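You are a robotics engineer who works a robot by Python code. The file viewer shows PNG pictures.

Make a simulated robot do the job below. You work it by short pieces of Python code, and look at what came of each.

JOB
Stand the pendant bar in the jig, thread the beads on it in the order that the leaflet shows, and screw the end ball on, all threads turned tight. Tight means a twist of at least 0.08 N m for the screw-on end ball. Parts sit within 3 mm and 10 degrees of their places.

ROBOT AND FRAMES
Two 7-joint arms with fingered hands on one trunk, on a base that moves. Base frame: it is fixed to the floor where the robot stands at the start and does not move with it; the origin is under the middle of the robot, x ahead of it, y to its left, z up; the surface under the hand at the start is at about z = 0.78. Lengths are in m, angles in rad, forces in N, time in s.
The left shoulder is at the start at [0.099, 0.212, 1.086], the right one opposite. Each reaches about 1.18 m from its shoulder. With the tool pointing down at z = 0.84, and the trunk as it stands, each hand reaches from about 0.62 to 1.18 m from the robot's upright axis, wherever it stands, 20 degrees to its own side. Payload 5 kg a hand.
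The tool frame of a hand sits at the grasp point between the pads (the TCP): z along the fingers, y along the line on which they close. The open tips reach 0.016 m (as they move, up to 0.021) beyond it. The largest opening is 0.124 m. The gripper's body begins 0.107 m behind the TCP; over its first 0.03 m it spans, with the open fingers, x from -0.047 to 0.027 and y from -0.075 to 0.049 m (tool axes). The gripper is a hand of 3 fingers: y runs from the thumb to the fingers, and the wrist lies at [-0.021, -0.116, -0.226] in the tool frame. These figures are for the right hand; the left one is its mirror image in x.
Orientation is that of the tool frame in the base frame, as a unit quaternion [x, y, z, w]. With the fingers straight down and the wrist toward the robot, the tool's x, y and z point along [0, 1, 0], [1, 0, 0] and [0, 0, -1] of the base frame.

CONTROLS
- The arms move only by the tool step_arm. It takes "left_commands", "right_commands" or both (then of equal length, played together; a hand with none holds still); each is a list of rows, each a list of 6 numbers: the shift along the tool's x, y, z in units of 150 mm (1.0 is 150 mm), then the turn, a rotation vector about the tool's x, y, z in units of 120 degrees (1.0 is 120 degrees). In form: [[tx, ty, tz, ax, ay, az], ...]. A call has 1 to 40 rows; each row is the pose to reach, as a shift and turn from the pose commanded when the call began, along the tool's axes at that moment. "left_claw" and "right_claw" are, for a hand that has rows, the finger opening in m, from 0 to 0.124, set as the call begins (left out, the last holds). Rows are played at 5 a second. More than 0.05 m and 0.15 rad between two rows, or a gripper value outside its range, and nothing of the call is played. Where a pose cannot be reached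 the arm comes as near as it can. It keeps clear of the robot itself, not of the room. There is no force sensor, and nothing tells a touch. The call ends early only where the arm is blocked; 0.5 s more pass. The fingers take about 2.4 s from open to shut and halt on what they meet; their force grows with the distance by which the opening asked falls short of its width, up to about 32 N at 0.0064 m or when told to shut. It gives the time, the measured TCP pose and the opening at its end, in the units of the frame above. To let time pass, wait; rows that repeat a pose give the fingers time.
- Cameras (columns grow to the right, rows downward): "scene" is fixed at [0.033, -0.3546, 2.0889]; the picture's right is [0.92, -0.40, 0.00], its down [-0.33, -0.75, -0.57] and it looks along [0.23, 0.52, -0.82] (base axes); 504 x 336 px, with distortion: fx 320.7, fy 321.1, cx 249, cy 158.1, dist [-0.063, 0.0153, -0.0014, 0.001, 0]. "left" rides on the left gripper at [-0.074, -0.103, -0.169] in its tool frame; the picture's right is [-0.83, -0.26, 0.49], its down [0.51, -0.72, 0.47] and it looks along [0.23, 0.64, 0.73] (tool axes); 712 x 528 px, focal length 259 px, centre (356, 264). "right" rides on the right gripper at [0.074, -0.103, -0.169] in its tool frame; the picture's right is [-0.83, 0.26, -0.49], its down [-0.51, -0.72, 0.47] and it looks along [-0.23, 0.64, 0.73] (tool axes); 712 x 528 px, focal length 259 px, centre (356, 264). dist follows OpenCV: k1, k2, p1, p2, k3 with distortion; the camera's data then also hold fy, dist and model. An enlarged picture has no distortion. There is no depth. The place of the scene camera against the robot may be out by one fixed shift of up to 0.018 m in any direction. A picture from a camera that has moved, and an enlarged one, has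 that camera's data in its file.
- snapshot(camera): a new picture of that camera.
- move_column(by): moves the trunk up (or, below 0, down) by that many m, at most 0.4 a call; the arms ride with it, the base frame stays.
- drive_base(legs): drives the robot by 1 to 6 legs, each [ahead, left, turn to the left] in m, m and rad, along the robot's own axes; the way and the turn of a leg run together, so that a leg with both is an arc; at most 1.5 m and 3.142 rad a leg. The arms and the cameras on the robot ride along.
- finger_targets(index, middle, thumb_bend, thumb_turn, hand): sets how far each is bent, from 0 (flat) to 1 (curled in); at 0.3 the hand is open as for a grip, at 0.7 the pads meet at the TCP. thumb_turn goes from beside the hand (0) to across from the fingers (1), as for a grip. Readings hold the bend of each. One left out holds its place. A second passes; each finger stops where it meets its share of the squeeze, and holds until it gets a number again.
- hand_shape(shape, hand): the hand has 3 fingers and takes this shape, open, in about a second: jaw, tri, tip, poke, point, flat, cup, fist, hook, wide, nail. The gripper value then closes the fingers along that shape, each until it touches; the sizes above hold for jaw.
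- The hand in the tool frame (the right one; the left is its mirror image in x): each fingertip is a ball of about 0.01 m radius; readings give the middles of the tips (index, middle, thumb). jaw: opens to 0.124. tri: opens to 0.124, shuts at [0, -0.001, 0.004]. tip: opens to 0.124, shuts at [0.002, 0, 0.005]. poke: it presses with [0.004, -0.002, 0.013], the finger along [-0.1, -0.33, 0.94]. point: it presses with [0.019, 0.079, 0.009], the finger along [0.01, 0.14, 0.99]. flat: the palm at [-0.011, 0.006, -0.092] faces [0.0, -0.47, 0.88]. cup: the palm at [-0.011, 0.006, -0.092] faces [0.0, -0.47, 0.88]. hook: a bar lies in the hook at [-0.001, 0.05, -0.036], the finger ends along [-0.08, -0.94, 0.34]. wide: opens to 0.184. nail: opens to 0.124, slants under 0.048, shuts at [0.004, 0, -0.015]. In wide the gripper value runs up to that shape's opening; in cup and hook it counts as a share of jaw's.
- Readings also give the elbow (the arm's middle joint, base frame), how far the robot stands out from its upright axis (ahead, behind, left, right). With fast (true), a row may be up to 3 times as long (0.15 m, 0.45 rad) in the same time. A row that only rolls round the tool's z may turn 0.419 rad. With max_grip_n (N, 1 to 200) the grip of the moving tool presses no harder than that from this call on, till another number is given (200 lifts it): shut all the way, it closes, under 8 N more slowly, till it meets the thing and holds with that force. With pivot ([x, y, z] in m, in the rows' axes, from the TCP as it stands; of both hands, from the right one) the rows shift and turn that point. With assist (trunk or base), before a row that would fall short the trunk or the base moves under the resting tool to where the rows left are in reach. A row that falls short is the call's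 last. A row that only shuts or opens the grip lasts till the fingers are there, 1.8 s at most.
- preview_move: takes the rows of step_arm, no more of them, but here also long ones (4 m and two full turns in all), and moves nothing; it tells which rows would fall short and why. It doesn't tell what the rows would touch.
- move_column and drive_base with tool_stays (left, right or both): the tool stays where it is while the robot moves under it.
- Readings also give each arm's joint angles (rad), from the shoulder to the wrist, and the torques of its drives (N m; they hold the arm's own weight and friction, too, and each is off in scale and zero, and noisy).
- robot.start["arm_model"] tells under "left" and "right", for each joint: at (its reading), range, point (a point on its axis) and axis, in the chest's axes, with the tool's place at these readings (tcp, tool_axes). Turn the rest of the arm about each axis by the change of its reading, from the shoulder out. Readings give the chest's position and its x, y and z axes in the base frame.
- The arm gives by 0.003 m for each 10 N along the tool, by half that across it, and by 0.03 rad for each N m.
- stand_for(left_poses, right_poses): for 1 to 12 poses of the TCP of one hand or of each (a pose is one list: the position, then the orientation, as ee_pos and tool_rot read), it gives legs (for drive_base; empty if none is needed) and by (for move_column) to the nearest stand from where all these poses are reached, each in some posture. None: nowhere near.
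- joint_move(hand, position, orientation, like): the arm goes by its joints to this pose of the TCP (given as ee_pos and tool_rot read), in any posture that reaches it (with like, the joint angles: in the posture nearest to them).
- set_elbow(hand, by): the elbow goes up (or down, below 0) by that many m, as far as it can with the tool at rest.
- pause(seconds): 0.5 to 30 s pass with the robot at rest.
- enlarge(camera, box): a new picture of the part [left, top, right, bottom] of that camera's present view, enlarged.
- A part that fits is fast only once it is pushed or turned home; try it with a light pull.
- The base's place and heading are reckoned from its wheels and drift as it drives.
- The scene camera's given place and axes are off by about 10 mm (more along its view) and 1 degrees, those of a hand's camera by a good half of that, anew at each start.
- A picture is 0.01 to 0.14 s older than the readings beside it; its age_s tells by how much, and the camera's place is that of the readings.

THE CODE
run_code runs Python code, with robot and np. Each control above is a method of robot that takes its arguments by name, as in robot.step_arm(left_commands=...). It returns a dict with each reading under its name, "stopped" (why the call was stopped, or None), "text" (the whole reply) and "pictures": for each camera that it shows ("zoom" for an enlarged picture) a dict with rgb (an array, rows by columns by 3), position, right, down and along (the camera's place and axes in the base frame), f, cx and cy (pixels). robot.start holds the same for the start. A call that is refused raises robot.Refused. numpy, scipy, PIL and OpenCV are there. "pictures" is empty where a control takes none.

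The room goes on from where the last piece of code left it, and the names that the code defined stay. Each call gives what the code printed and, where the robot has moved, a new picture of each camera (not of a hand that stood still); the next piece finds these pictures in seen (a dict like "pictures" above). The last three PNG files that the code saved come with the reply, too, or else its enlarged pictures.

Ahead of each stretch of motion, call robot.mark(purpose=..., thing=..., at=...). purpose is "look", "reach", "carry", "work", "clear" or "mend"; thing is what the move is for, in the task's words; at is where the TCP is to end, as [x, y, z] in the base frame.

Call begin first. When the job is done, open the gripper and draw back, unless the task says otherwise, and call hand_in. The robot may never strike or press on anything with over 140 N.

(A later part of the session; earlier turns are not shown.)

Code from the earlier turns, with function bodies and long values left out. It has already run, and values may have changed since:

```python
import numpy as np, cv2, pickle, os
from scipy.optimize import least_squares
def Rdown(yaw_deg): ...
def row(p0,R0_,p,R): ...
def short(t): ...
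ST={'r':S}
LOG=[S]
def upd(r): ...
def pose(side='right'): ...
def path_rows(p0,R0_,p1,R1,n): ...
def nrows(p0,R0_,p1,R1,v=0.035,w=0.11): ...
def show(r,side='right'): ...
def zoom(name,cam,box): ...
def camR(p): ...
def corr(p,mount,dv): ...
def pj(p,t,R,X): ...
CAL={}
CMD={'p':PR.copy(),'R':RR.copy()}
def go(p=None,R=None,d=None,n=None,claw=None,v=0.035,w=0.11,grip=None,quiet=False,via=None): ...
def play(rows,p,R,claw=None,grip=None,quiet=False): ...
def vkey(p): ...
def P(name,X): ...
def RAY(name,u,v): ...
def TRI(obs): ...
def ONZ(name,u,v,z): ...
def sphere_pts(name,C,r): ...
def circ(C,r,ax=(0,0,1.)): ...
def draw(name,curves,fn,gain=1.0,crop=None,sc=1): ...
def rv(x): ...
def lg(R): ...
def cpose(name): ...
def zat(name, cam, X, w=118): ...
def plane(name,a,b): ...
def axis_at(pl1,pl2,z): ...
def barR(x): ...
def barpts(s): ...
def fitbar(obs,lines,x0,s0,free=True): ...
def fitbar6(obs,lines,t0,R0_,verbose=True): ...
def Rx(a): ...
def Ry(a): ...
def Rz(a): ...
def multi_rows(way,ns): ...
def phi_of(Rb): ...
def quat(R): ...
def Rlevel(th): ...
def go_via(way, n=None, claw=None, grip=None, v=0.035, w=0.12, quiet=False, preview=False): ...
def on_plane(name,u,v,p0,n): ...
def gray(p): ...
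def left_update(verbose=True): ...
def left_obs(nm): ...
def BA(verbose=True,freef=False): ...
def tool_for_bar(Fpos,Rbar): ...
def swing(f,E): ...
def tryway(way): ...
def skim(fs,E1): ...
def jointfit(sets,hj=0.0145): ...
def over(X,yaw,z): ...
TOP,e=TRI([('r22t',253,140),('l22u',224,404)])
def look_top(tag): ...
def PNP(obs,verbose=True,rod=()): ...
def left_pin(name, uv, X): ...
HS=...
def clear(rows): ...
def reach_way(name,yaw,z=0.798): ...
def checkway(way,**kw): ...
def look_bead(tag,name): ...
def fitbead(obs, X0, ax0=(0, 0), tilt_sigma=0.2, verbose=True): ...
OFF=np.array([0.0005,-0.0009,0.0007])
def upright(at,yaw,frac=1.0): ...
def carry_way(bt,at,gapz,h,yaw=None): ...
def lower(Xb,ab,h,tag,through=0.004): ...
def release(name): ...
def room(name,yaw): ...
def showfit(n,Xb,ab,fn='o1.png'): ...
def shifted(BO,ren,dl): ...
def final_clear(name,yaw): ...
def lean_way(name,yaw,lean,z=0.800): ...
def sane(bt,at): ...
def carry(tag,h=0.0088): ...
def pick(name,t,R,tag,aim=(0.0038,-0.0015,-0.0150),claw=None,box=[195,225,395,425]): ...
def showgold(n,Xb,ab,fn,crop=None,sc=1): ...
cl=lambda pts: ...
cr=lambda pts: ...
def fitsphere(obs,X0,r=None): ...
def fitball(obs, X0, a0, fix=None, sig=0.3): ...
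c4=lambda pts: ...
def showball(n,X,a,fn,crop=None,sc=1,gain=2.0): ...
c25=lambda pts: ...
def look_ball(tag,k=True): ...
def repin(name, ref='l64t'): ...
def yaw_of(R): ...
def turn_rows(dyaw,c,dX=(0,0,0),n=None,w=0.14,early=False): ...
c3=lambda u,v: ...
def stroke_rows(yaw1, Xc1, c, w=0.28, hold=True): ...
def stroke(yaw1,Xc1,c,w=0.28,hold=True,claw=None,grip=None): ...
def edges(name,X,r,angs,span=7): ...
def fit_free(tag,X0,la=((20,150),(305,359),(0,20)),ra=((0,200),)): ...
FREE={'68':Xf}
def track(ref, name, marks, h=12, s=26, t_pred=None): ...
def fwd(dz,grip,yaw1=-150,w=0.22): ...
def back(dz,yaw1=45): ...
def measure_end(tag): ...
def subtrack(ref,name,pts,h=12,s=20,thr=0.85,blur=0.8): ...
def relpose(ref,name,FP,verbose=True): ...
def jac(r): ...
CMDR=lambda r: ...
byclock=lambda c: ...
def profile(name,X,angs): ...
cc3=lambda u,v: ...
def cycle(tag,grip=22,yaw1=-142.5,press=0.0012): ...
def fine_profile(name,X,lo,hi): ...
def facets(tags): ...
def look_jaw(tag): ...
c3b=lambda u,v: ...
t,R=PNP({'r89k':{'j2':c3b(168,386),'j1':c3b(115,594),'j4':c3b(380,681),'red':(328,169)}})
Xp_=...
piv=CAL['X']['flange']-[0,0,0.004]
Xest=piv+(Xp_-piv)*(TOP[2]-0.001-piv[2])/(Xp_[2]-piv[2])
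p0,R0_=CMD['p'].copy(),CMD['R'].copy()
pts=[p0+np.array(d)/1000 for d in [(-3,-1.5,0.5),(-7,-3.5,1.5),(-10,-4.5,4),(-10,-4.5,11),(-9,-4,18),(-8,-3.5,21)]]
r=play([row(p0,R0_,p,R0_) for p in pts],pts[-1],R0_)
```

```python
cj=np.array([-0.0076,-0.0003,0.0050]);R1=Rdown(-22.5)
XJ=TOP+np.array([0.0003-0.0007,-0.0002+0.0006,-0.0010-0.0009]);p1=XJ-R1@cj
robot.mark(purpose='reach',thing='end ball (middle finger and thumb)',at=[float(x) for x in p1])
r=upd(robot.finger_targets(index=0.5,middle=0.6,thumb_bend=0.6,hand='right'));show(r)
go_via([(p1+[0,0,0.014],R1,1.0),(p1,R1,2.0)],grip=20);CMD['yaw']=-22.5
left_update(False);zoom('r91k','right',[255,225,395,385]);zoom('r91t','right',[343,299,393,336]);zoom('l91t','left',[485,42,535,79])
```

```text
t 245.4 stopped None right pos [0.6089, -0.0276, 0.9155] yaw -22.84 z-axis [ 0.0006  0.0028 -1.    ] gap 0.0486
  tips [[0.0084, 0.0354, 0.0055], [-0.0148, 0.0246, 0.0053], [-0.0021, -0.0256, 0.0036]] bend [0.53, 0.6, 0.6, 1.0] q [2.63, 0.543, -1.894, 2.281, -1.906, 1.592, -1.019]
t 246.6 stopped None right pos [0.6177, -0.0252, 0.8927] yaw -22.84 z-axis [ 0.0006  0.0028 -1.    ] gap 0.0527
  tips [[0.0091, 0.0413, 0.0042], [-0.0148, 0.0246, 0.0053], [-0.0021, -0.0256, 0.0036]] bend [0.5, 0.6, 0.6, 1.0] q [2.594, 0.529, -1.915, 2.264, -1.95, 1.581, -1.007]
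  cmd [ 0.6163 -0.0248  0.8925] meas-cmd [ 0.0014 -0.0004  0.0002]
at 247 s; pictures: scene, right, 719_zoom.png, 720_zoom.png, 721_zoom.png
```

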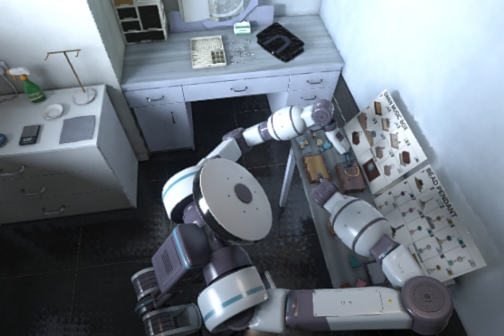

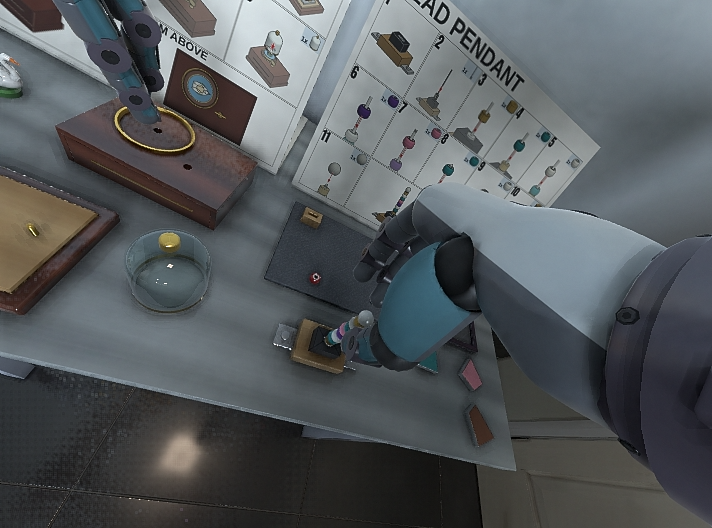

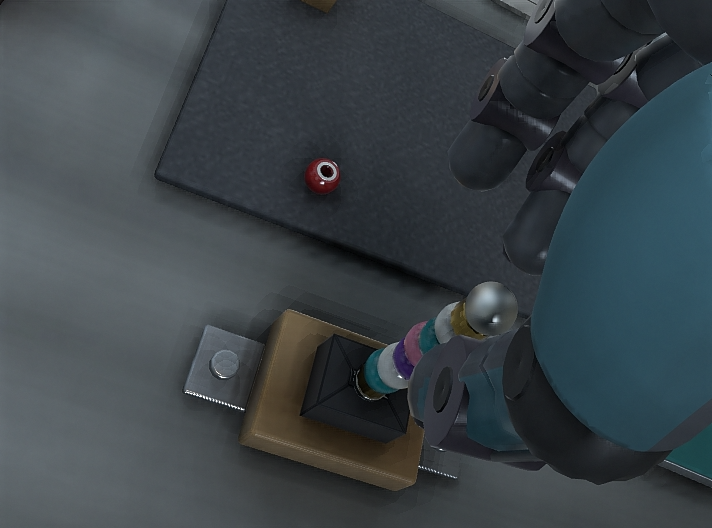

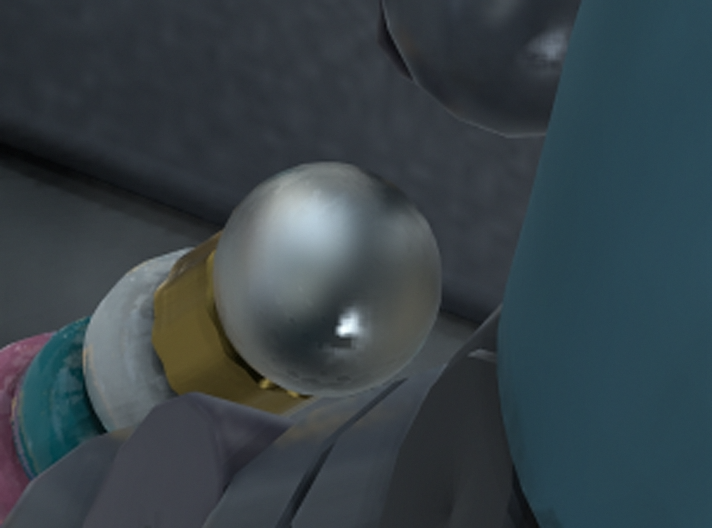

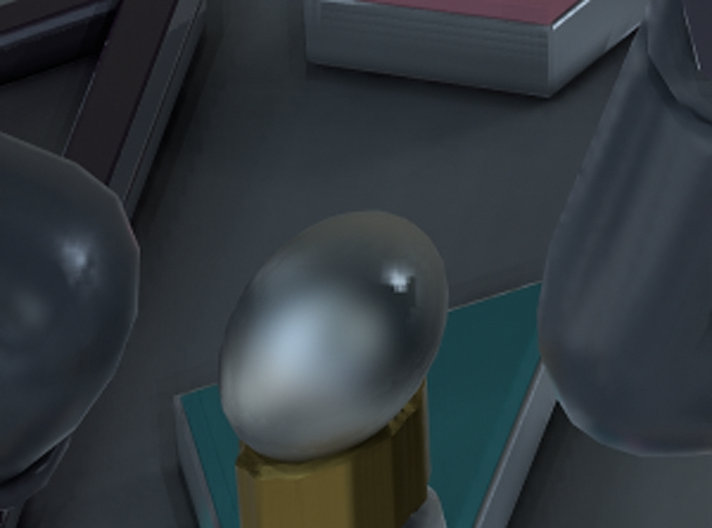

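```python
t,R=PNP({'r91k':{'j2':(333,333),'j1':(315,404),'j4':(403,433),'red':(327,171)}})
A,B,_=subtrack('l68t','l91t',[(579,275),(578,332)],h=26,s=14,blur=1.5,thr=0.8);print(A,B)
A,B,_=subtrack('l77t','l91t',[(548,95),(178,400)],h=22,s=14,blur=1.5,thr=0.8);print(B-A);left_pin('l91t',B.mean(0),ONZ('l77t',*A.mean(0),0.787))
X91=fit_free('91',FREE['86'],la=((0,200),(305,359)),ra=((0,200),(290,359)));print(R.T@(X91-t))
draw('r91k',[(CAL['X'][k],(0,255,0)) for k in ['j1','j2','j3','j4','red']]+[(sphere_pts('r91k',X91,0.007),(0,255,0))],'a.png',gain=1.8,crop=[280,150,600,470],sc=2.5)
```

```text
pnp ('right', 119) [-0.0003 -0.0001  0.0013 -0.0003 -0.0001  0.001 ] res [ 0.1  0.4  0.2 -0.2  0.9  0.5 -1.3 -1. ] tool-cmd [ 0.0012 -0.0008  0.0018]
[] []
[[ 0.7906 -3.2504]
 [ 0.0186 -3.1524]]
left pin px [ 1.1158 -2.3256]
n 166 med res 0.17 ball-TOP mm [ 0.38 -1.1  -1.29]
[-0.0084 -0.0004  0.0062]
at 247 s; pictures: a.png
```

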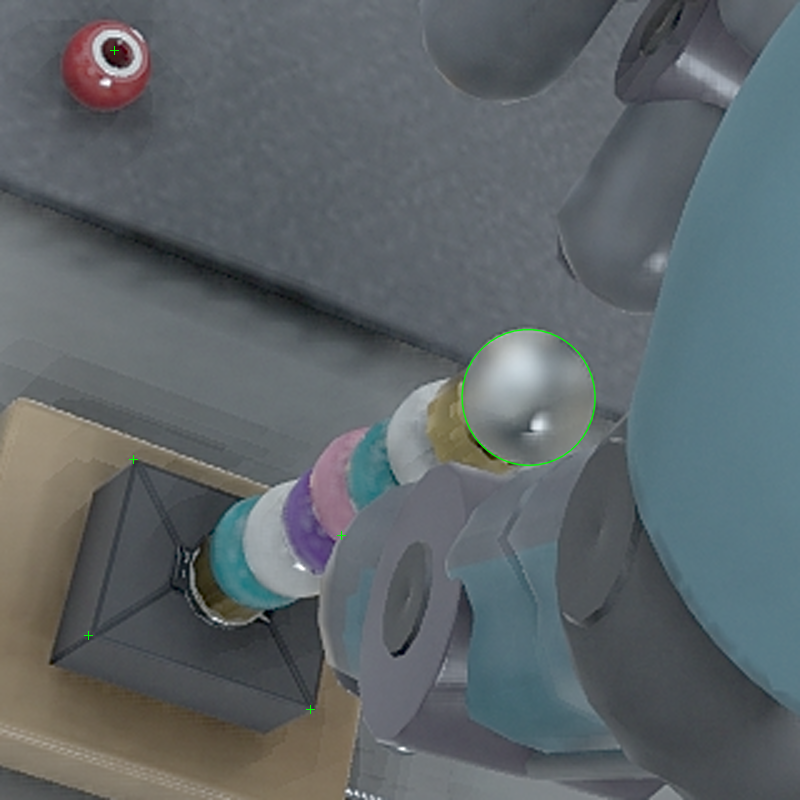

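```python
robot.mark(purpose='work',thing='turn the end ball tight',at=[float(x) for x in CMD['p']])
r=upd(robot.finger_targets(middle=0.71,thumb_bend=0.70,hand='right'));show(r);print(r['right_joint torques']);print(r['text'][:300])
def look_m(tag):
    zoom('r%sk'%tag,'right',[255,225,395,385]);zoom('r%st'%tag,'right',[343,293,393,330]);zoom('l%st'%tag,'left',[485,42,535,79])
look_m('92')
```

```text
t 247.8 stopped None right pos [0.6155, -0.0247, 0.8931] yaw -22.59 z-axis [-0.0011  0.0017 -1.    ] gap 0.0336
  tips [[0.0091, 0.0413, 0.0042], [-0.0157, 0.0029, 0.0014], [0.0012, -0.0072, 0.0034]] bend [0.5, 0.72, 0.72, 1.0] q [2.594, 0.527, -1.915, 2.265, -1.948, 1.581, -1.007]
[35.88, 1.44, 12.89, -6.32, -2.68, 1.01, 0.06]
clock: 247.8
left_ee_pos: [0.743, 0.2298, 0.8887]
left_tool_rot: [0.966, 0.258, 0.002, 0.001]
left_finger_gap: 0.1236
left_shape: jaw
left_bend: [0.3, 0.3, 0.3, 0.97]
left_fingertips: [[-0.01, 0.0712, 0.0036], [0.016, 0.072, 0.0046], [0.0004, -0.0722, 0.0023]]
left_joint angles: [1.428, 0.719, -0.39
at 248 s; pictures: scene, right, 724_zoom.png, 725_zoom.png, 726_zoom.png
```

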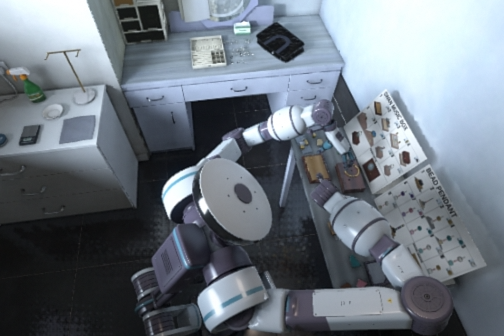

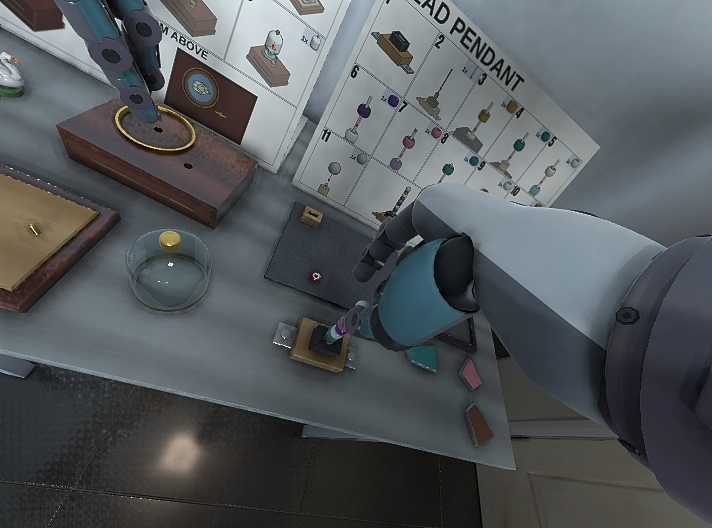

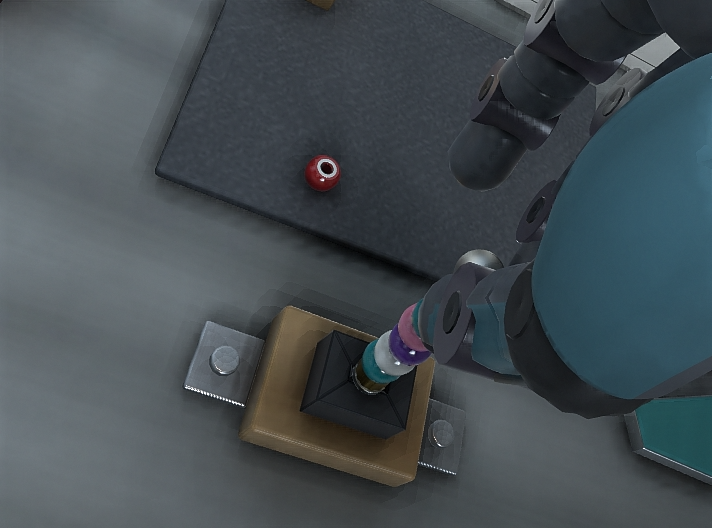

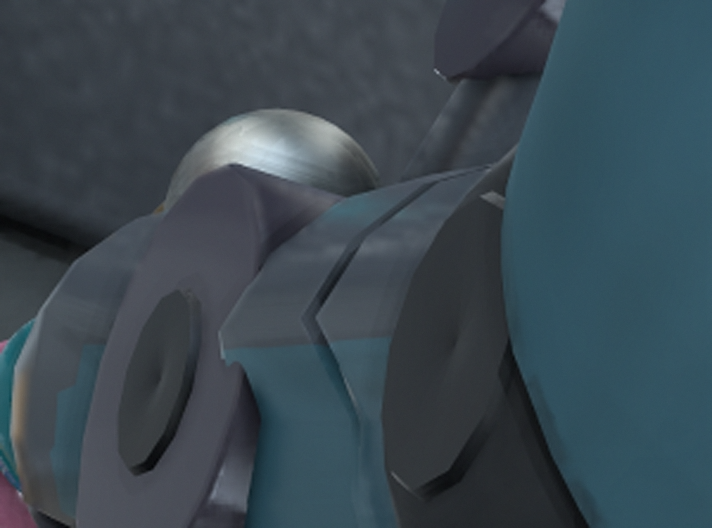

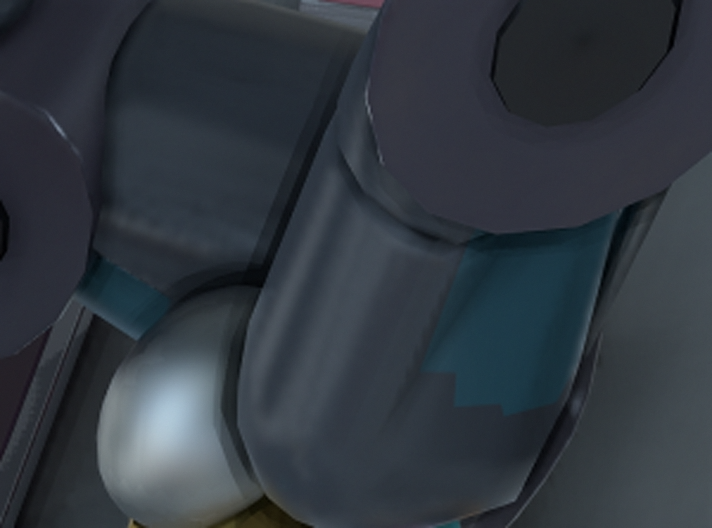

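```python
robot.mark(purpose='mend',thing='end ball slipped out of the pinch: open and take the three-tip grip',at=[float(x) for x in CMD['p']])
r=upd(robot.hand_shape(shape='tri',hand='right'));show(r)
r=go(n=1,claw=0.026)
left_update(False);zoom('r93k','right',[255,225,395,385]);zoom('r93t','right',[343,299,393,336]);zoom('l93t','left',[485,42,535,79])
```

```text
t 248.7 stopped None right pos [0.6166, -0.0255, 0.893] yaw -22.75 z-axis [ 0.0006  0.0028 -1.    ] gap 0.1178
  tips [[0.0119, 0.0708, 0.0047], [-0.0128, 0.0714, 0.004], [0.0012, -0.069, 0.0028]] bend [0.31, 0.31, 0.33, 0.97] q [2.594, 0.529, -1.916, 2.264, -1.95, 1.581, -1.007]
t 251.3 stopped None right pos [0.6167, -0.0255, 0.8929] yaw -22.75 z-axis [ 0.0006  0.0028 -1.    ] gap 0.0246
  tips [[0.0127, 0.0219, 0.0053], [-0.0127, 0.0226, 0.0045], [-0.0001, -0.0235, 0.0045]] bend [0.62, 0.62, 0.62, 1.0] q [2.594, 0.529, -1.915, 2.264, -1.95, 1.581, -1.007]
  cmd [ 0.6163 -0.0248  0.8925] meas-cmd [ 0.0004 -0.0007  0.0004]
at 251 s; pictures: scene, right, 731_zoom.png, 732_zoom.png, 733_zoom.png
```

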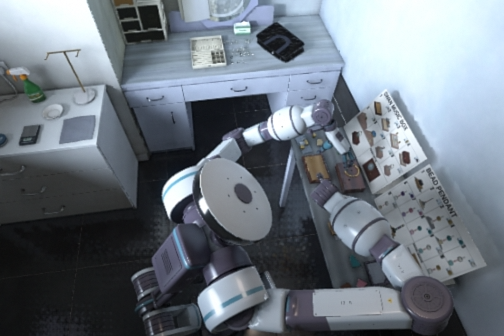

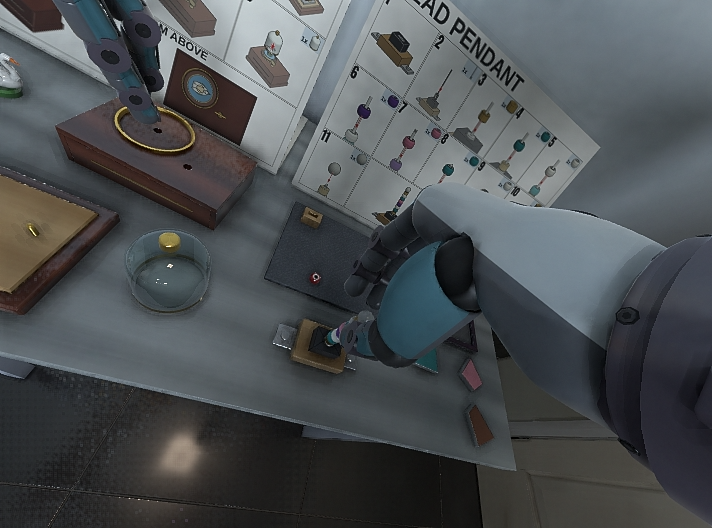

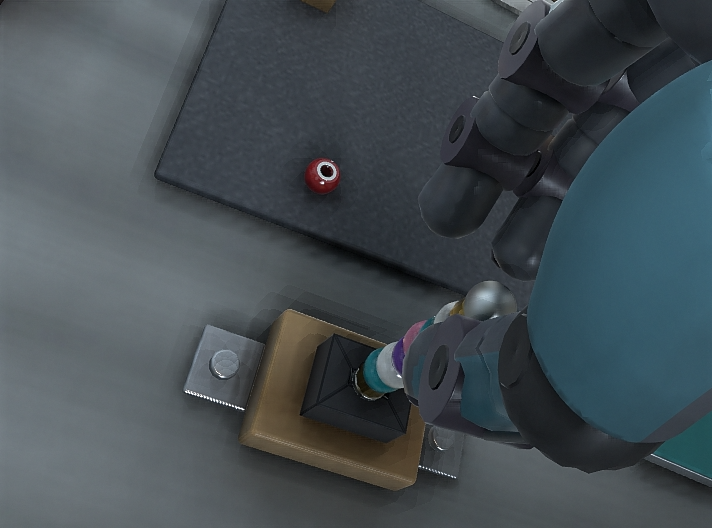

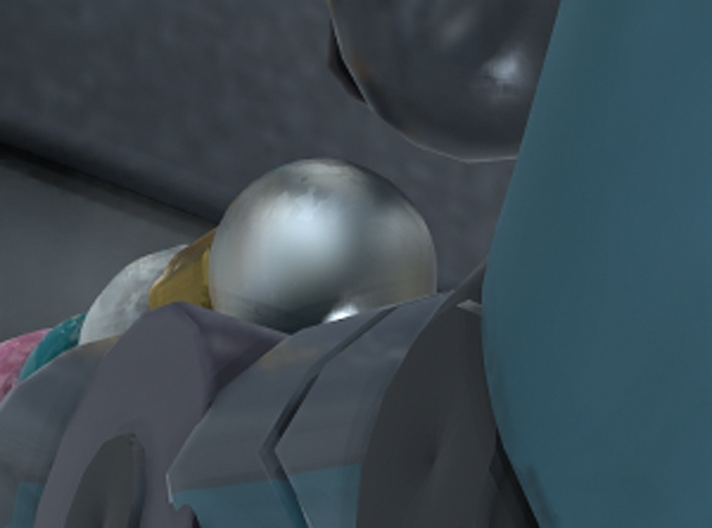

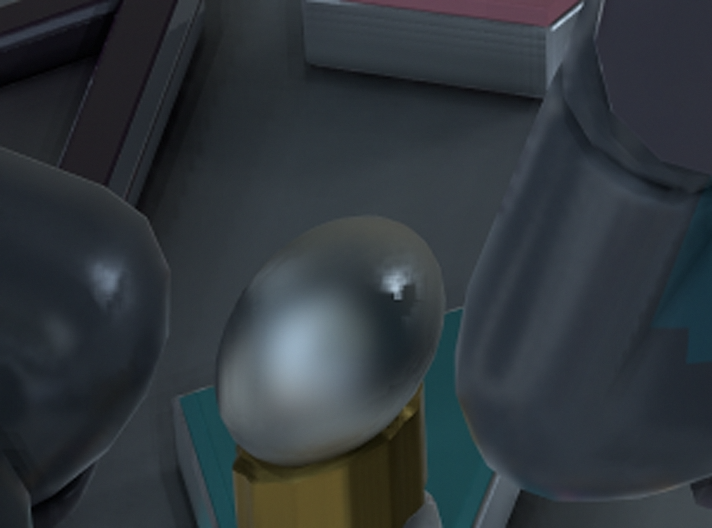

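```python
zoom('l93s','left',[460,40,600,160])
pts=[(281,170),(292,207),(290,245),(294,277),(298,310),(295,346),(341,352)]
def ballpx(n):
    X=TOP+[0,0,-0.001]
    for it in range(3):
        e=edges(n,X,0.007,((0,200),(330,359)),4)
        def res(x):
            C=np.array([x[0],TOP[1],x[1]]);return [(np.linalg.norm(np.cross(C-RAY(n,*q)[0],RAY(n,*q)[1]))-0.007)*5000 for q in e]
        s=least_squares(res,[X[0],X[2]],x_scale=1e-3,loss='cauchy',f_scale=0.4);X=np.array([s.x[0],TOP[1],s.x[1]])
    return P(n,X)
b0=ballpx('l77s')
for n in ('l86s','l90s','l93s'):
    A,B,I=subtrack('l77s',n,pts,h=9,s=8,blur=0.8,thr=0.8);print(n,'ball',np.round(ballpx(n)-b0,2),I,np.round((B-A)[:,1],2))
print('px per mm',P('l77s',TOP-[0,0,0.001])-P('l77s',TOP))
for i,r in enumerate(LOG[:26]):
    if 'cmd' in r and i>=10: print(i,r['clock'],np.round(r['cmd'][0],3),'x',np.round(r['cmd'][1][:,0],2),'z',np.round(r['cmd'][1][:,2],2),r['right_joint angles'])
print(HS)
```

```text
l86s ball [-1.54  4.23] [0, 1, 2, 3, 4, 5, 6] [1.97 2.66 1.14 1.34 1.4  0.34 0.17]
l90s ball [-1.52  2.04] [0, 1, 2, 3, 4, 5, 6] [ 0.05  0.84 -0.25 -0.49 -0.27 -1.15 -0.92]
l93s ball [-2.04  3.2 ] [0, 1, 2, 3, 4, 5, 6] [ 1.53  2.    0.42  0.87  0.76 -0.11 -0.71]
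px per mm [0.2684 4.5331]
10 18.7 [ 0.603 -0.13   0.803] x [ 0.66 -0.67 -0.34] z [-0.24  0.24 -0.94] [2.468, 0.565, -2.073, 1.759, -0.929, 1.735, 0.148]
11 20.0 [ 0.603 -0.13   0.778] x [ 0.66 -0.67 -0.34] z [-0.24  0.24 -0.94] [2.45, 0.557, -2.096, 1.754, -0.948, 1.705, 0.138]
12 21.3 [ 0.603 -0.13   0.778] x [ 0.66 -0.67 -0.34] z [-0.24  0.24 -0.94] [2.45, 0.557, -2.096, 1.756, -0.949, 1.705, 0.138]
13 22.2 [ 0.603 -0.13   0.79 ] x [ 0.66 -0.67 -0.34] z [-0.24  0.24 -0.94] [2.461, 0.562, -2.087, 1.759, -0.939, 1.717, 0.141]
14 28.4 [ 0.613 -0.137  0.792] x [-0.68  0.73  0.  ] z [ 0.  0. -1.] [2.538, 1.044, -2.145, 2.286, -2.058, 0.698, -2.433]
15 29.2 [ 0.614 -0.136  0.775] x [-0.68  0.73  0.  ] z [ 0.  0. -1.] [2.498, 1.033, -2.145, 2.274, -2.103, 0.688, -2.409]
16 29.6 [ 0.614 -0.136  0.772] x [-0.68  0.73  0.  ] z [ 0.  0. -1.] [2.496, 1.033, -2.143, 2.272, -2.107, 0.686, -2.409]
17 30.3 [ 0.614 -0.136  0.772] x [-0.68  0.73  0.  ] z [ 0.  0. -1.] [2.496, 1.033, -2.143, 2.272, -2.107, 0.686, -2.407]
18 31.4 [ 0.614 -0.136  0.786] x [-0.68  0.73  0.  ] z [ 0.  0. -1.] [2.517, 1.04, -2.136, 2.278, -2.066, 0.698, -2.431]
19 34.8 [ 0.647 -0.121  0.839] x [-0.22  0.28 -0.93] z [ 0.7  -0.62 -0.35] [2.707, 0.248, -2.562, 2.452, -2.859, 1.726, -1.833]
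20 36.6 [ 0.62  -0.037  0.872] x [-0.07  0.14 -0.99] z [ 0.75 -0.65 -0.14] [2.635, 0.03, -2.421, 2.41, -2.738, 2.012, -1.922]
21 37.2 [ 0.62  -0.037  0.866] x [-0.07  0.14 -0.99] z [ 0.75 -0.65 -0.14] [2.623, 0.023, -2.429, 2.403, -2.744, 2.018, -1.913]
22 37.8 [ 0.619 -0.036  0.865] x [-0.07  0.14 -0.99] z [ 0.75 -0.65 -0.14] [2.623, 0.009, -2.436, 2.396, -2.735, 2.014, -1.901]
23 38.6 [ 0.619 -0.036  0.859] x [-0.07  0.14 -0.99] z [ 0.75 -0.65 -0.14] [2.616, -0.005, -2.452, 2.389, -2.735, 2.014, -1.88]
24 39.7 [ 0.619 -0.036  0.851] x [-0.07  0.14 -0.99] z [ 0.75 -0.65 -0.14] [2.623, -0.023, -2.463, 2.386, -2.723, 2.011, -1.861]
25 41.4 [ 0.619 -0.036  0.851] x [-0.07  0.14 -0.99] z [ 0.75 -0.65 -0.14] [2.623, -0.023, -2.463, 2.386, -2.723, 2.011, -1.861]
[[ 0.003  -0.023  -0.017   0.012 ]
 [ 0.003  -0.0278 -0.02    0.013 ]
 [ 0.003  -0.0326 -0.023   0.014 ]
 [ 0.003  -0.0374 -0.026   0.015 ]
 [ 0.003  -0.0422 -0.029   0.016 ]
 [ 0.003  -0.047  -0.032   0.017 ]
 [ 0.003  -0.047  -0.032   0.017 ]
 [ 0.0024 -0.0496 -0.0406  0.0184]
 [ 0.0018 -0.0522 -0.0492  0.0198]
 [ 0.0012 -0.0548 -0.0578  0.0212]
 [ 0.0006 -0.0574 -0.0664  0.0226]
 [ 0.     -0.06   -0.075   0.024 ]
 [ 0.     -0.06   -0.075   0.024 ]
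 [ 0.     -0.0596 -0.085   0.0248]
 [ 0.     -0.0592 -0.095   0.0256]
 [ 0.     -0.0588 -0.105   0.0264]
 [ 0.     -0.0584 -0.115   0.0272]
 [ 0.     -0.058  -0.125   0.028 ]
 [ 0.005   0.022  -0.014   0.011 ]
 [ 0.0054  0.0262 -0.016   0.0116]
 [ 0.0058  0.0304 -0.018   0.0122]
 [ 0.0062  0.0346 -0.02    0.0128]
 [ 0.0066  0.0388 -0.022   0.0134]
 [ 0.007   0.043  -0.024   0.014 ]
 [ 0.007   0.043  -0.024   0.014 ]
 [ 0.008   0.0464 -0.0282  0.0146]
 [ 0.009   0.0498 -0.0324  0.0152]
 [ 0.01    0.0532 -0.0366  0.0158]
 [ 0.011   0.0566 -0.0408  0.0164]
 [ 0.012   0.06   -0.045   0.017 ]
 [ 0.012   0.06   -0.045   0.017 ]
 [ 0.012   0.055  -0.058   0.0176]
 [ 0.012   0.05   -0.071   0.0182]
 [ 0.012   0.045  -0.084   0.0188]
 [ 0.012   0.04   -0.097   0.0194]
 [ 0.012   0.035  -0.11    0.02  ]
 [-0.013  -0.005  -0.058   0.011 ]
 [-0.0134 -0.0016 -0.0544  0.0116]
 [-0.0138  0.0018 -0.0508  0.0122]
 [-0.0142  0.0052 -0.0472  0.0128]
 [-0.0146  0.0086 -0.0436  0.0134]
 [-0.015   0.012  -0.04    0.014 ]
 [-0.015   0.012  -0.04    0.014 ]
 [-0.016   0.018  -0.041   0.0146]
 [-0.017   0.024  -0.042   0.0152]
 [-0.018   0.03   -0.043   0.0158]
 [-0.019   0.036  -0.044   0.0164]
 [-0.02    0.042  -0.045   0.017 ]
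 [-0.02    0.042  -0.045   0.017 ]
 [-0.02    0.0406 -0.058   0.0176]
 [-0.02    0.0392 -0.071   0.0182]
 [-0.02    0.0378 -0.084   0.0188]
 [-0.02    0.0364 -0.097   0.0194]
 [-0.02    0.035  -0.11    0.02  ]]
at 251 s; pictures: 735_zoom.png
```

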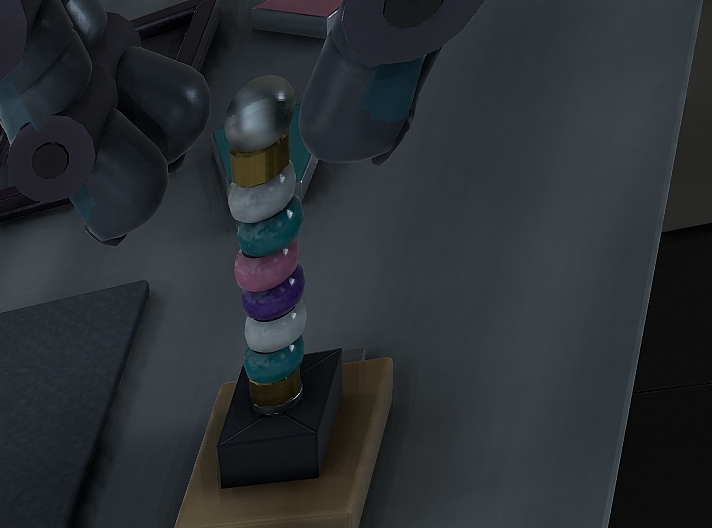

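```python
def Rlev(psi,beta=90): return Rz(psi-90)@Rx(beta)@Rdown(0)
print(Rlev(90).round(2))
cl_=np.array([0.0035,-0.0025,-0.0080]);XB=TOP+np.array([0.0003,-0.0003,-0.0011])
def lev_way(psi,beta,stand=0.042):
    R1=Rlev(psi,beta);p1=XB-OFF-R1@(cl_+[0,0,stand]);p0,R0_=CMD['p'],CMD['R'];dr=lg(R1@R0_.T)
    return [(p0+[0,0,0.024],R0_,1.5),(0.5*(p0+p1)+[0,0,0.032],rv(dr*0.5)@R0_),(p1+[0,0,0.008],rv(dr*0.9)@R0_),(p1,R1,1.0)]
for beta in (90,75):
  for psi in (110,100,90,75,60):
    way=lev_way(psi,beta);R1=way[-1][1];R2=Rlev(psi-40,beta)
    way2=way+[(XB-OFF-R1@cl_,R1),(XB-OFF-Rlev(psi-20,beta)@cl_,Rlev(psi-20,beta)),(XB-OFF-R2@cl_,R2)]
    pv,rows=go_via(way2,preview=True,w=0.14);print(beta,psi,len(rows),short(pv['text'])[:260])
print(pv['text'][:1500])
```

```text
[[ 0.  1.  0.]
 [ 0.  0.  1.]
 [ 1.  0. -0.]]
90 110 23 every row is in reach
90 100 22 every row is in reach
90 90 22 right hand would fall short: row 22 (row 22: the arm would meet the robot's body; short by 0.001 m and 0.122 rad; another posture of the arm reaches the last pose; with assist the robot looks for a place from which the rows are in reach)
90 75 22 right hand would fall short: row 10, 11, 19, 20, 21, 22 (row 10: joint 4 at its end (1 is at the shoulder); short by 0.007 m and 0.14 rad; another posture of the arm reaches the last pose; with assist the robot looks for a place from which the rows are in reac
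90 60 22 right hand would fall short: row 8, 9, 10, 11, 12, 13, 14, 15, 16, 17, 18, 19, 20, 21, 22 (row 8: joint 4 at its end (1 is at the shoulder); short by 0.004 m and 0.105 rad; another posture of the arm reaches the last pose; with assist the robot looks for a pla
75 110 21 every row is in reach
75 100 20 every row is in reach
75 90 20 right hand would fall short: row 19, 20 (row 19: the arm would meet the robot's body; short by 0.0 m and 0.087 rad; the last pose is in reach with the trunk moved by 0.05 m; with assist the robot looks for a place from which the rows are in reach)
75 75 20 right hand would fall short: row 9, 10, 17, 18, 19, 20 (row 9: joint 4 at its end (1 is at the shoulder); short by 0.004 m and 0.052 rad; another posture of the arm reaches the last pose; with assist the robot looks for a place from which the rows are in reach
75 60 20 right hand would fall short: row 8, 9, 10, 11, 12, 13, 14, 15, 16, 17, 18, 19, 20 (row 8: joint 4 at its end (1 is at the shoulder); short by 0.006 m and 0.122 rad; another posture of the arm reaches the last pose; with assist the robot looks for a place from 
right hand would fall short: row 8, 9, 10, 11, 12, 13, 14, 15, 16, 17, 18, 19, 20 (row 8: joint 4 at its end (1 is at the shoulder); short by 0.006 m and 0.122 rad; another posture of the arm reaches the last pose; with assist the robot looks for a place from which the rows are in reach)
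right fingertips at the last pose, as now bent (base frame): [[0.636, -0.051, 0.893], [0.63, -0.053, 0.868], [0.617, -0.01, 0.881]]
at 251 s; pictures: scene
```

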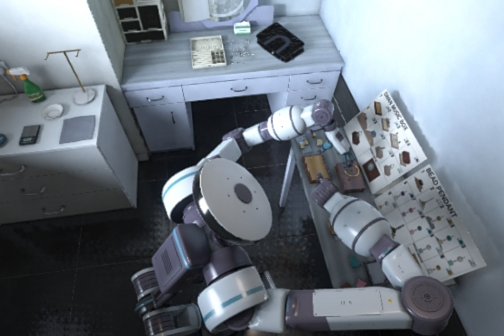

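```python
def fullray(name,u,v):
    t,R=cpose(name);d=R@np.array([(u-356)/259.2,(v-264)/259.2,1]);return t,d/np.linalg.norm(d)
def tri2(obs):
    A=np.zeros((3,3));b=np.zeros(3)
    for n,u,v in obs:
        o,d=fullray(n,u,v);M=np.eye(3)-np.outer(d,d);A+=M;b+=M@o
    X=np.linalg.solve(A,b);return X,[round(np.linalg.norm(np.cross(X-fullray(n,u,v)[0],fullray(n,u,v)[1])),4) for n,u,v in obs]
print('lid near top',tri2([('r69k',10,160),('r76k',226,176),('r64k',573,447)]))
print('lid far top',tri2([('r69k',10,61),('r76k',250,82)]))
o,d=fullray('r69k',105,222);print('hinge near',o+d*(0.795-o[2])/d[2])
o,d=fullray('r69k',204,220);print('base front near',o+d*(0.795-o[2])/d[2])
for uv in ((284,140),(400,412)):
    o,d=fullray('r69k',*uv);print('table edge',o+d*(0.781-o[2])/d[2])
zoom('lbox','left',[380,0,620,178])
for psi,beta in ((108,78),(62,78)):
    R=Rlev(psi,beta);p=XB-R@cl_
    for nm,q in (('wrist',[-0.021,-0.116,-0.226]),('body corner',[-0.047,0.049,-0.107]),('body corner2',[-0.047,0.049,-0.16]),('knuckle',[0.012,0.077,-0.045]),('open tip',[0.008,0.091,0.005-0.042])): print(psi,nm,np.round(p+R@q,3))
```

```text
lid near top (array([ 0.7271, -0.2711,  0.8331]), [np.float64(0.0246), np.float64(0.0571), np.float64(0.0617)])
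lid far top (array([ 0.7177, -0.3781,  0.8345]), [np.float64(0.0039), np.float64(0.0039)])
hinge near [ 0.7193 -0.2297  0.795 ]
base front near [ 0.6447 -0.2071  0.795 ]
table edge [ 0.4561 -0.3253  0.781 ]
table edge [0.5736 0.0934 0.781 ]
108 wrist [ 0.573 -0.275  0.91 ]
108 body corner [ 0.696 -0.119  0.859]
108 body corner2 [ 0.712 -0.168  0.87 ]
108 knuckle [ 0.7   -0.041  0.904]
108 open tip [ 0.711 -0.03   0.899]
62 wrist [ 0.411 -0.172  0.91 ]
62 body corner [ 0.609 -0.151  0.859]
62 body corner2 [ 0.585 -0.197  0.87 ]
62 knuckle [ 0.668 -0.1    0.904]
62 open tip [ 0.683 -0.101  0.899]
at 251 s; pictures: 747_zoom.png
```

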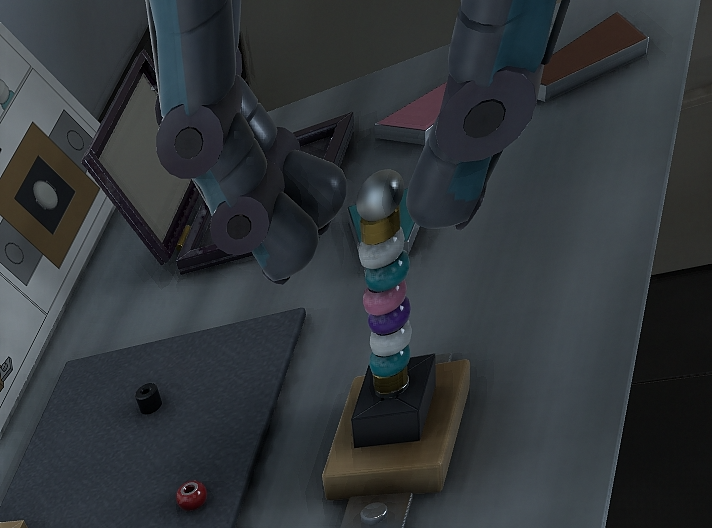

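```python
PSI,BETA=104,78
way=lev_way(PSI,BETA,0.040);pe,Re=way[-1][0],way[-1][1]
pv,rows=go_via(way,preview=True,w=0.135);print(len(rows),short(pv['text']))
# clearance of the three tips (tri, open 26 mm) from the pendant along the way
p0,R0_=CMD['p'],CMD['R'];tips=np.array(ST['r']['right_fingertips']);out=[]
for x in np.array(rows):
    p=p0+R0_@x[:3]*0.15;R=R0_@rv(x[3:]*np.radians(120));C=p+tips@R.T
    out.append((np.hypot(np.linalg.norm(C[:,:2]-XB[:2],axis=1),np.maximum(C[:,2]-XB[2],0))-0.017).min()*1000)
print(np.round(out),clear(rows)[:,1].min())
if 'would fall short' not in pv['text'] and min(out)>3:
    robot.mark(purpose='reach',thing='end ball (level nail grip to turn it tight)',at=[float(x) for x in XB-Re@cl_])
    r=play(rows,pe,Re);print(r['right_elbow']);CMD.pop('yaw',None)
    r=upd(robot.hand_shape(shape='nail',hand='right'));show(r)
    left_update(False);zoom('l94t','left',[485,42,535,79]);zoom('r94k','right',[200,230,400,430])
```

```text
14 every row is in reach
[ 9. 16. 16. 17. 19. 20. 22. 22. 21. 19. 18. 18. 17. 17.] 142.82500319833662
t 255.0 stopped None right pos [0.623, -0.0624, 0.8921] yaw 13.87 z-axis [-0.2343  0.9495 -0.2085] gap 0.0258
  tips [[0.0122, 0.0229, 0.0056], [-0.0136, 0.0234, 0.0048], [-0.0004, -0.0241, 0.0038]] bend [0.62, 0.61, 0.62, 1.0] q [2.508, 1.065, -2.379, 2.129, -2.03, -0.379, -1.443]
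  cmd [ 0.6235 -0.062   0.8908] meas-cmd [-0.0005 -0.0004  0.0013]
[0.3451, -0.617, 1.1446]
t 255.9 stopped None right pos [0.6238, -0.0624, 0.8916] yaw 13.85 z-axis [-0.2344  0.9491 -0.2102] gap 0.1105
  tips [[0.0006, 0.0699, 0.0046], [-0.013, -0.0059, -0.0532], [0.0001, -0.0695, 0.0027]] bend [0.31, 0.91, 0.34, 0.97] q [2.508, 1.066, -2.381, 2.129, -2.032, -0.379, -1.443]
at 258 s; pictures: scene, right, 751_zoom.png, 752_zoom.png, 753_zoom.png
```

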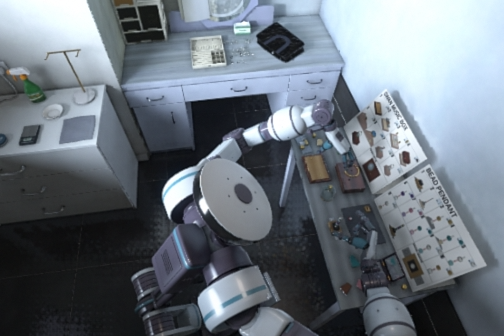

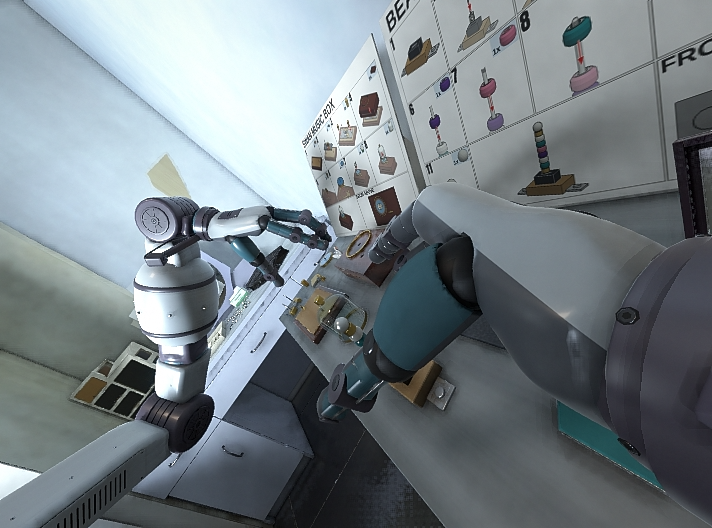

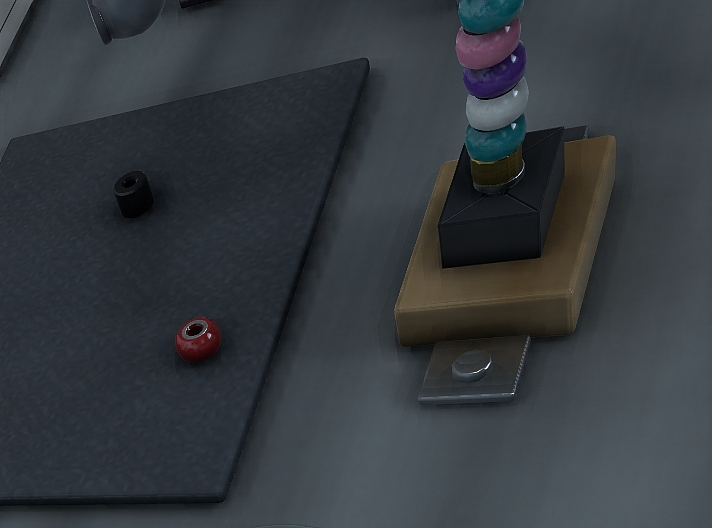

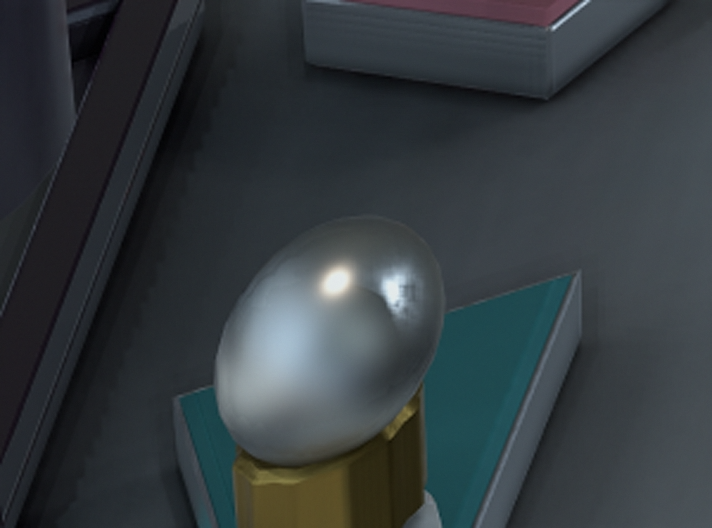

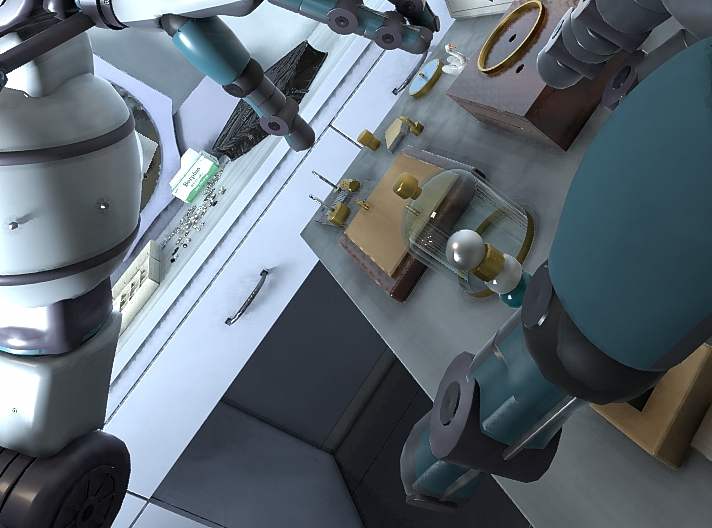

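```python
Re=Rlev(PSI,BETA);p1=XB-OFF-Re@cl_
r=go(p=p1,R=Re,n=6,claw=0.019)
zoom('r95t','right',[339,283,389,320]);zoom('l95t','left',[485,42,535,79]);zoom('r95k','right',[300,250,450,400])
```

```text
t 261.4 stopped None right pos [0.6139, -0.0267, 0.8824] yaw 13.85 z-axis [-0.2344  0.9491 -0.2102] gap 0.0308
  tips [[0.0042, 0.022, -0.0135], [-0.0136, -0.0042, -0.057], [0.0015, -0.0264, -0.0164]] bend [0.72, 0.93, 0.5, 1.0] q [2.248, 1.08, -2.098, 2.155, -1.974, -0.244, -1.564]
  cmd [ 0.614  -0.024   0.8825] meas-cmd [-0.0001 -0.0027 -0.0001]
at 262 s; pictures: scene, right, 756_zoom.png, 757_zoom.png, 758_zoom.png
```

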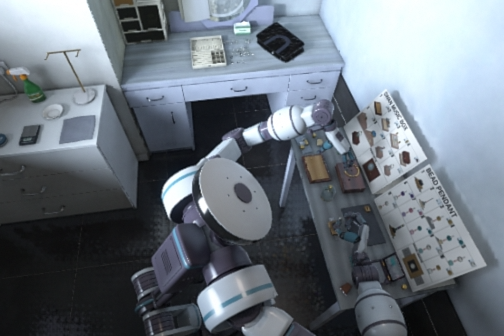

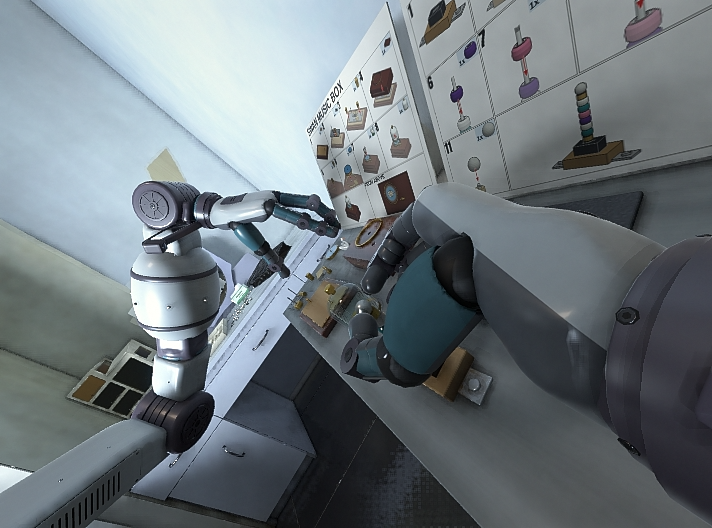

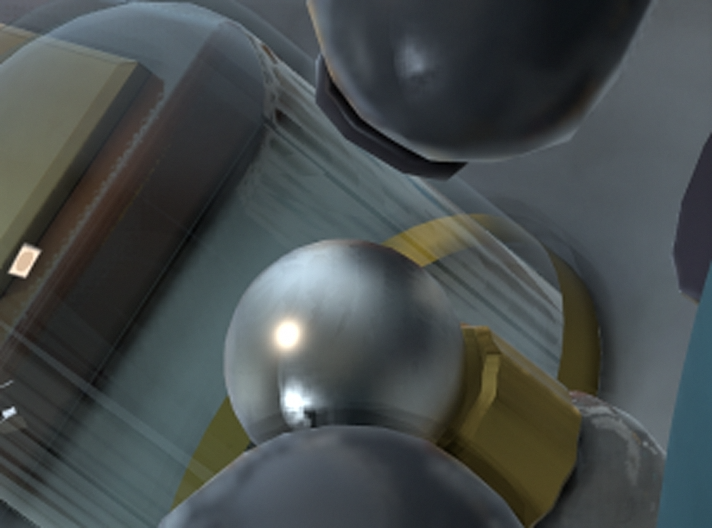

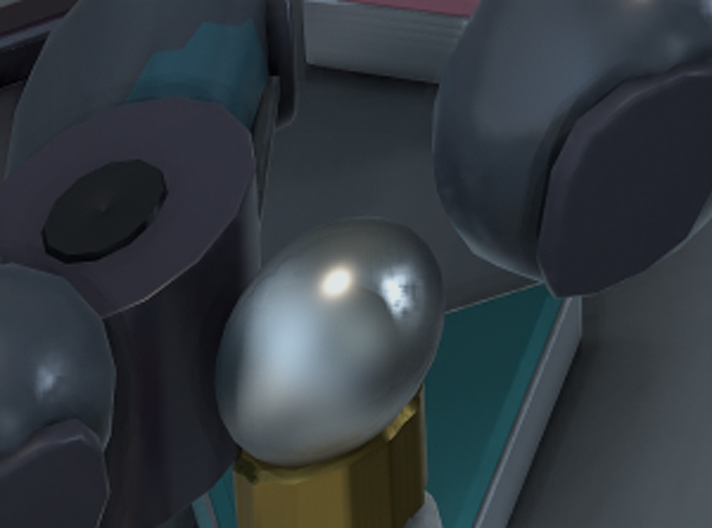

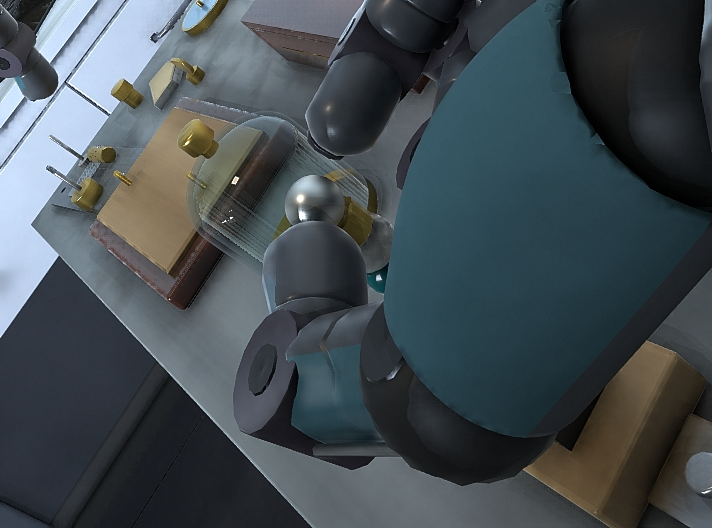

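```python
zoom('r95t','right',[339,283,389,320]);zoom('l95t','left',[475,35,545,87])
def ball_in_tool(name,b0,angs=((0,20),(70,200))):
    t_,R_=cpose(name);Rt=R_@CAL['M'][1].T;tt=t_-Rt@CAL['M'][0];X=tt+Rt@b0
    for it in range(3):
        e=edges(name,X,0.007,angs,14 if it==0 else 5)
        def res(x): return [(np.linalg.norm(np.cross(x-RAY(name,*q)[0],RAY(name,*q)[1]))-0.007)*17000 for q in e]
        s=least_squares(res,X,x_scale=1e-3,loss='cauchy',f_scale=0.7);X=s.x
    return Rt.T@(X-tt),X,np.median(np.abs(s.fun))
for n,b in (('r68t',[0.0041,-0.0023,-0.0076]),('r86t',[0.0039,-0.0027,-0.0082]),('r84t',[0.0044,-0.0022,-0.0085])): print(n,b,ball_in_tool(n,np.array(b),((0,50),(85,190)))[::2])
b,X,_=ball_in_tool('r95t',np.array([0.0029,-0.0020,-0.0075]),((15,215),));print(b,_)
p_,R_=pose();print('by readings',R_.T@(XB-p_))
draw('r95t',[(sphere_pts('r95t',X,0.007),(0,255,0))],'o1.png',gain=1.5)
tips=np.array([[0.0048,0.0195,-0.014],[0.003,-0.020,-0.016]])
draw('l95t',[(sphere_pts('l95t',p_+R_@q,0.009),(0,255,0)) for q in tips]+[(sphere_pts('l95t',XB,0.007),(255,0,0))],'o2.png',gain=1.8)
```

```text
r68t [0.0041, -0.0023, -0.0076] (array([ 0.0038, -0.0018, -0.0068]), np.float64(0.18568410388492604))
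r86t [0.0039, -0.0027, -0.0082] (array([ 0.0036, -0.0022, -0.0076]), np.float64(0.15440571569417388))
r84t [0.0044, -0.0022, -0.0085] (array([ 0.0041, -0.0016, -0.0077]), np.float64(0.20105395547376226))
[ 0.0021 -0.0009 -0.0063] 0.18832696120269984
by readings [ 0.0046 -0.0015 -0.0066]
at 262 s; pictures: o1.png, o2.png
```

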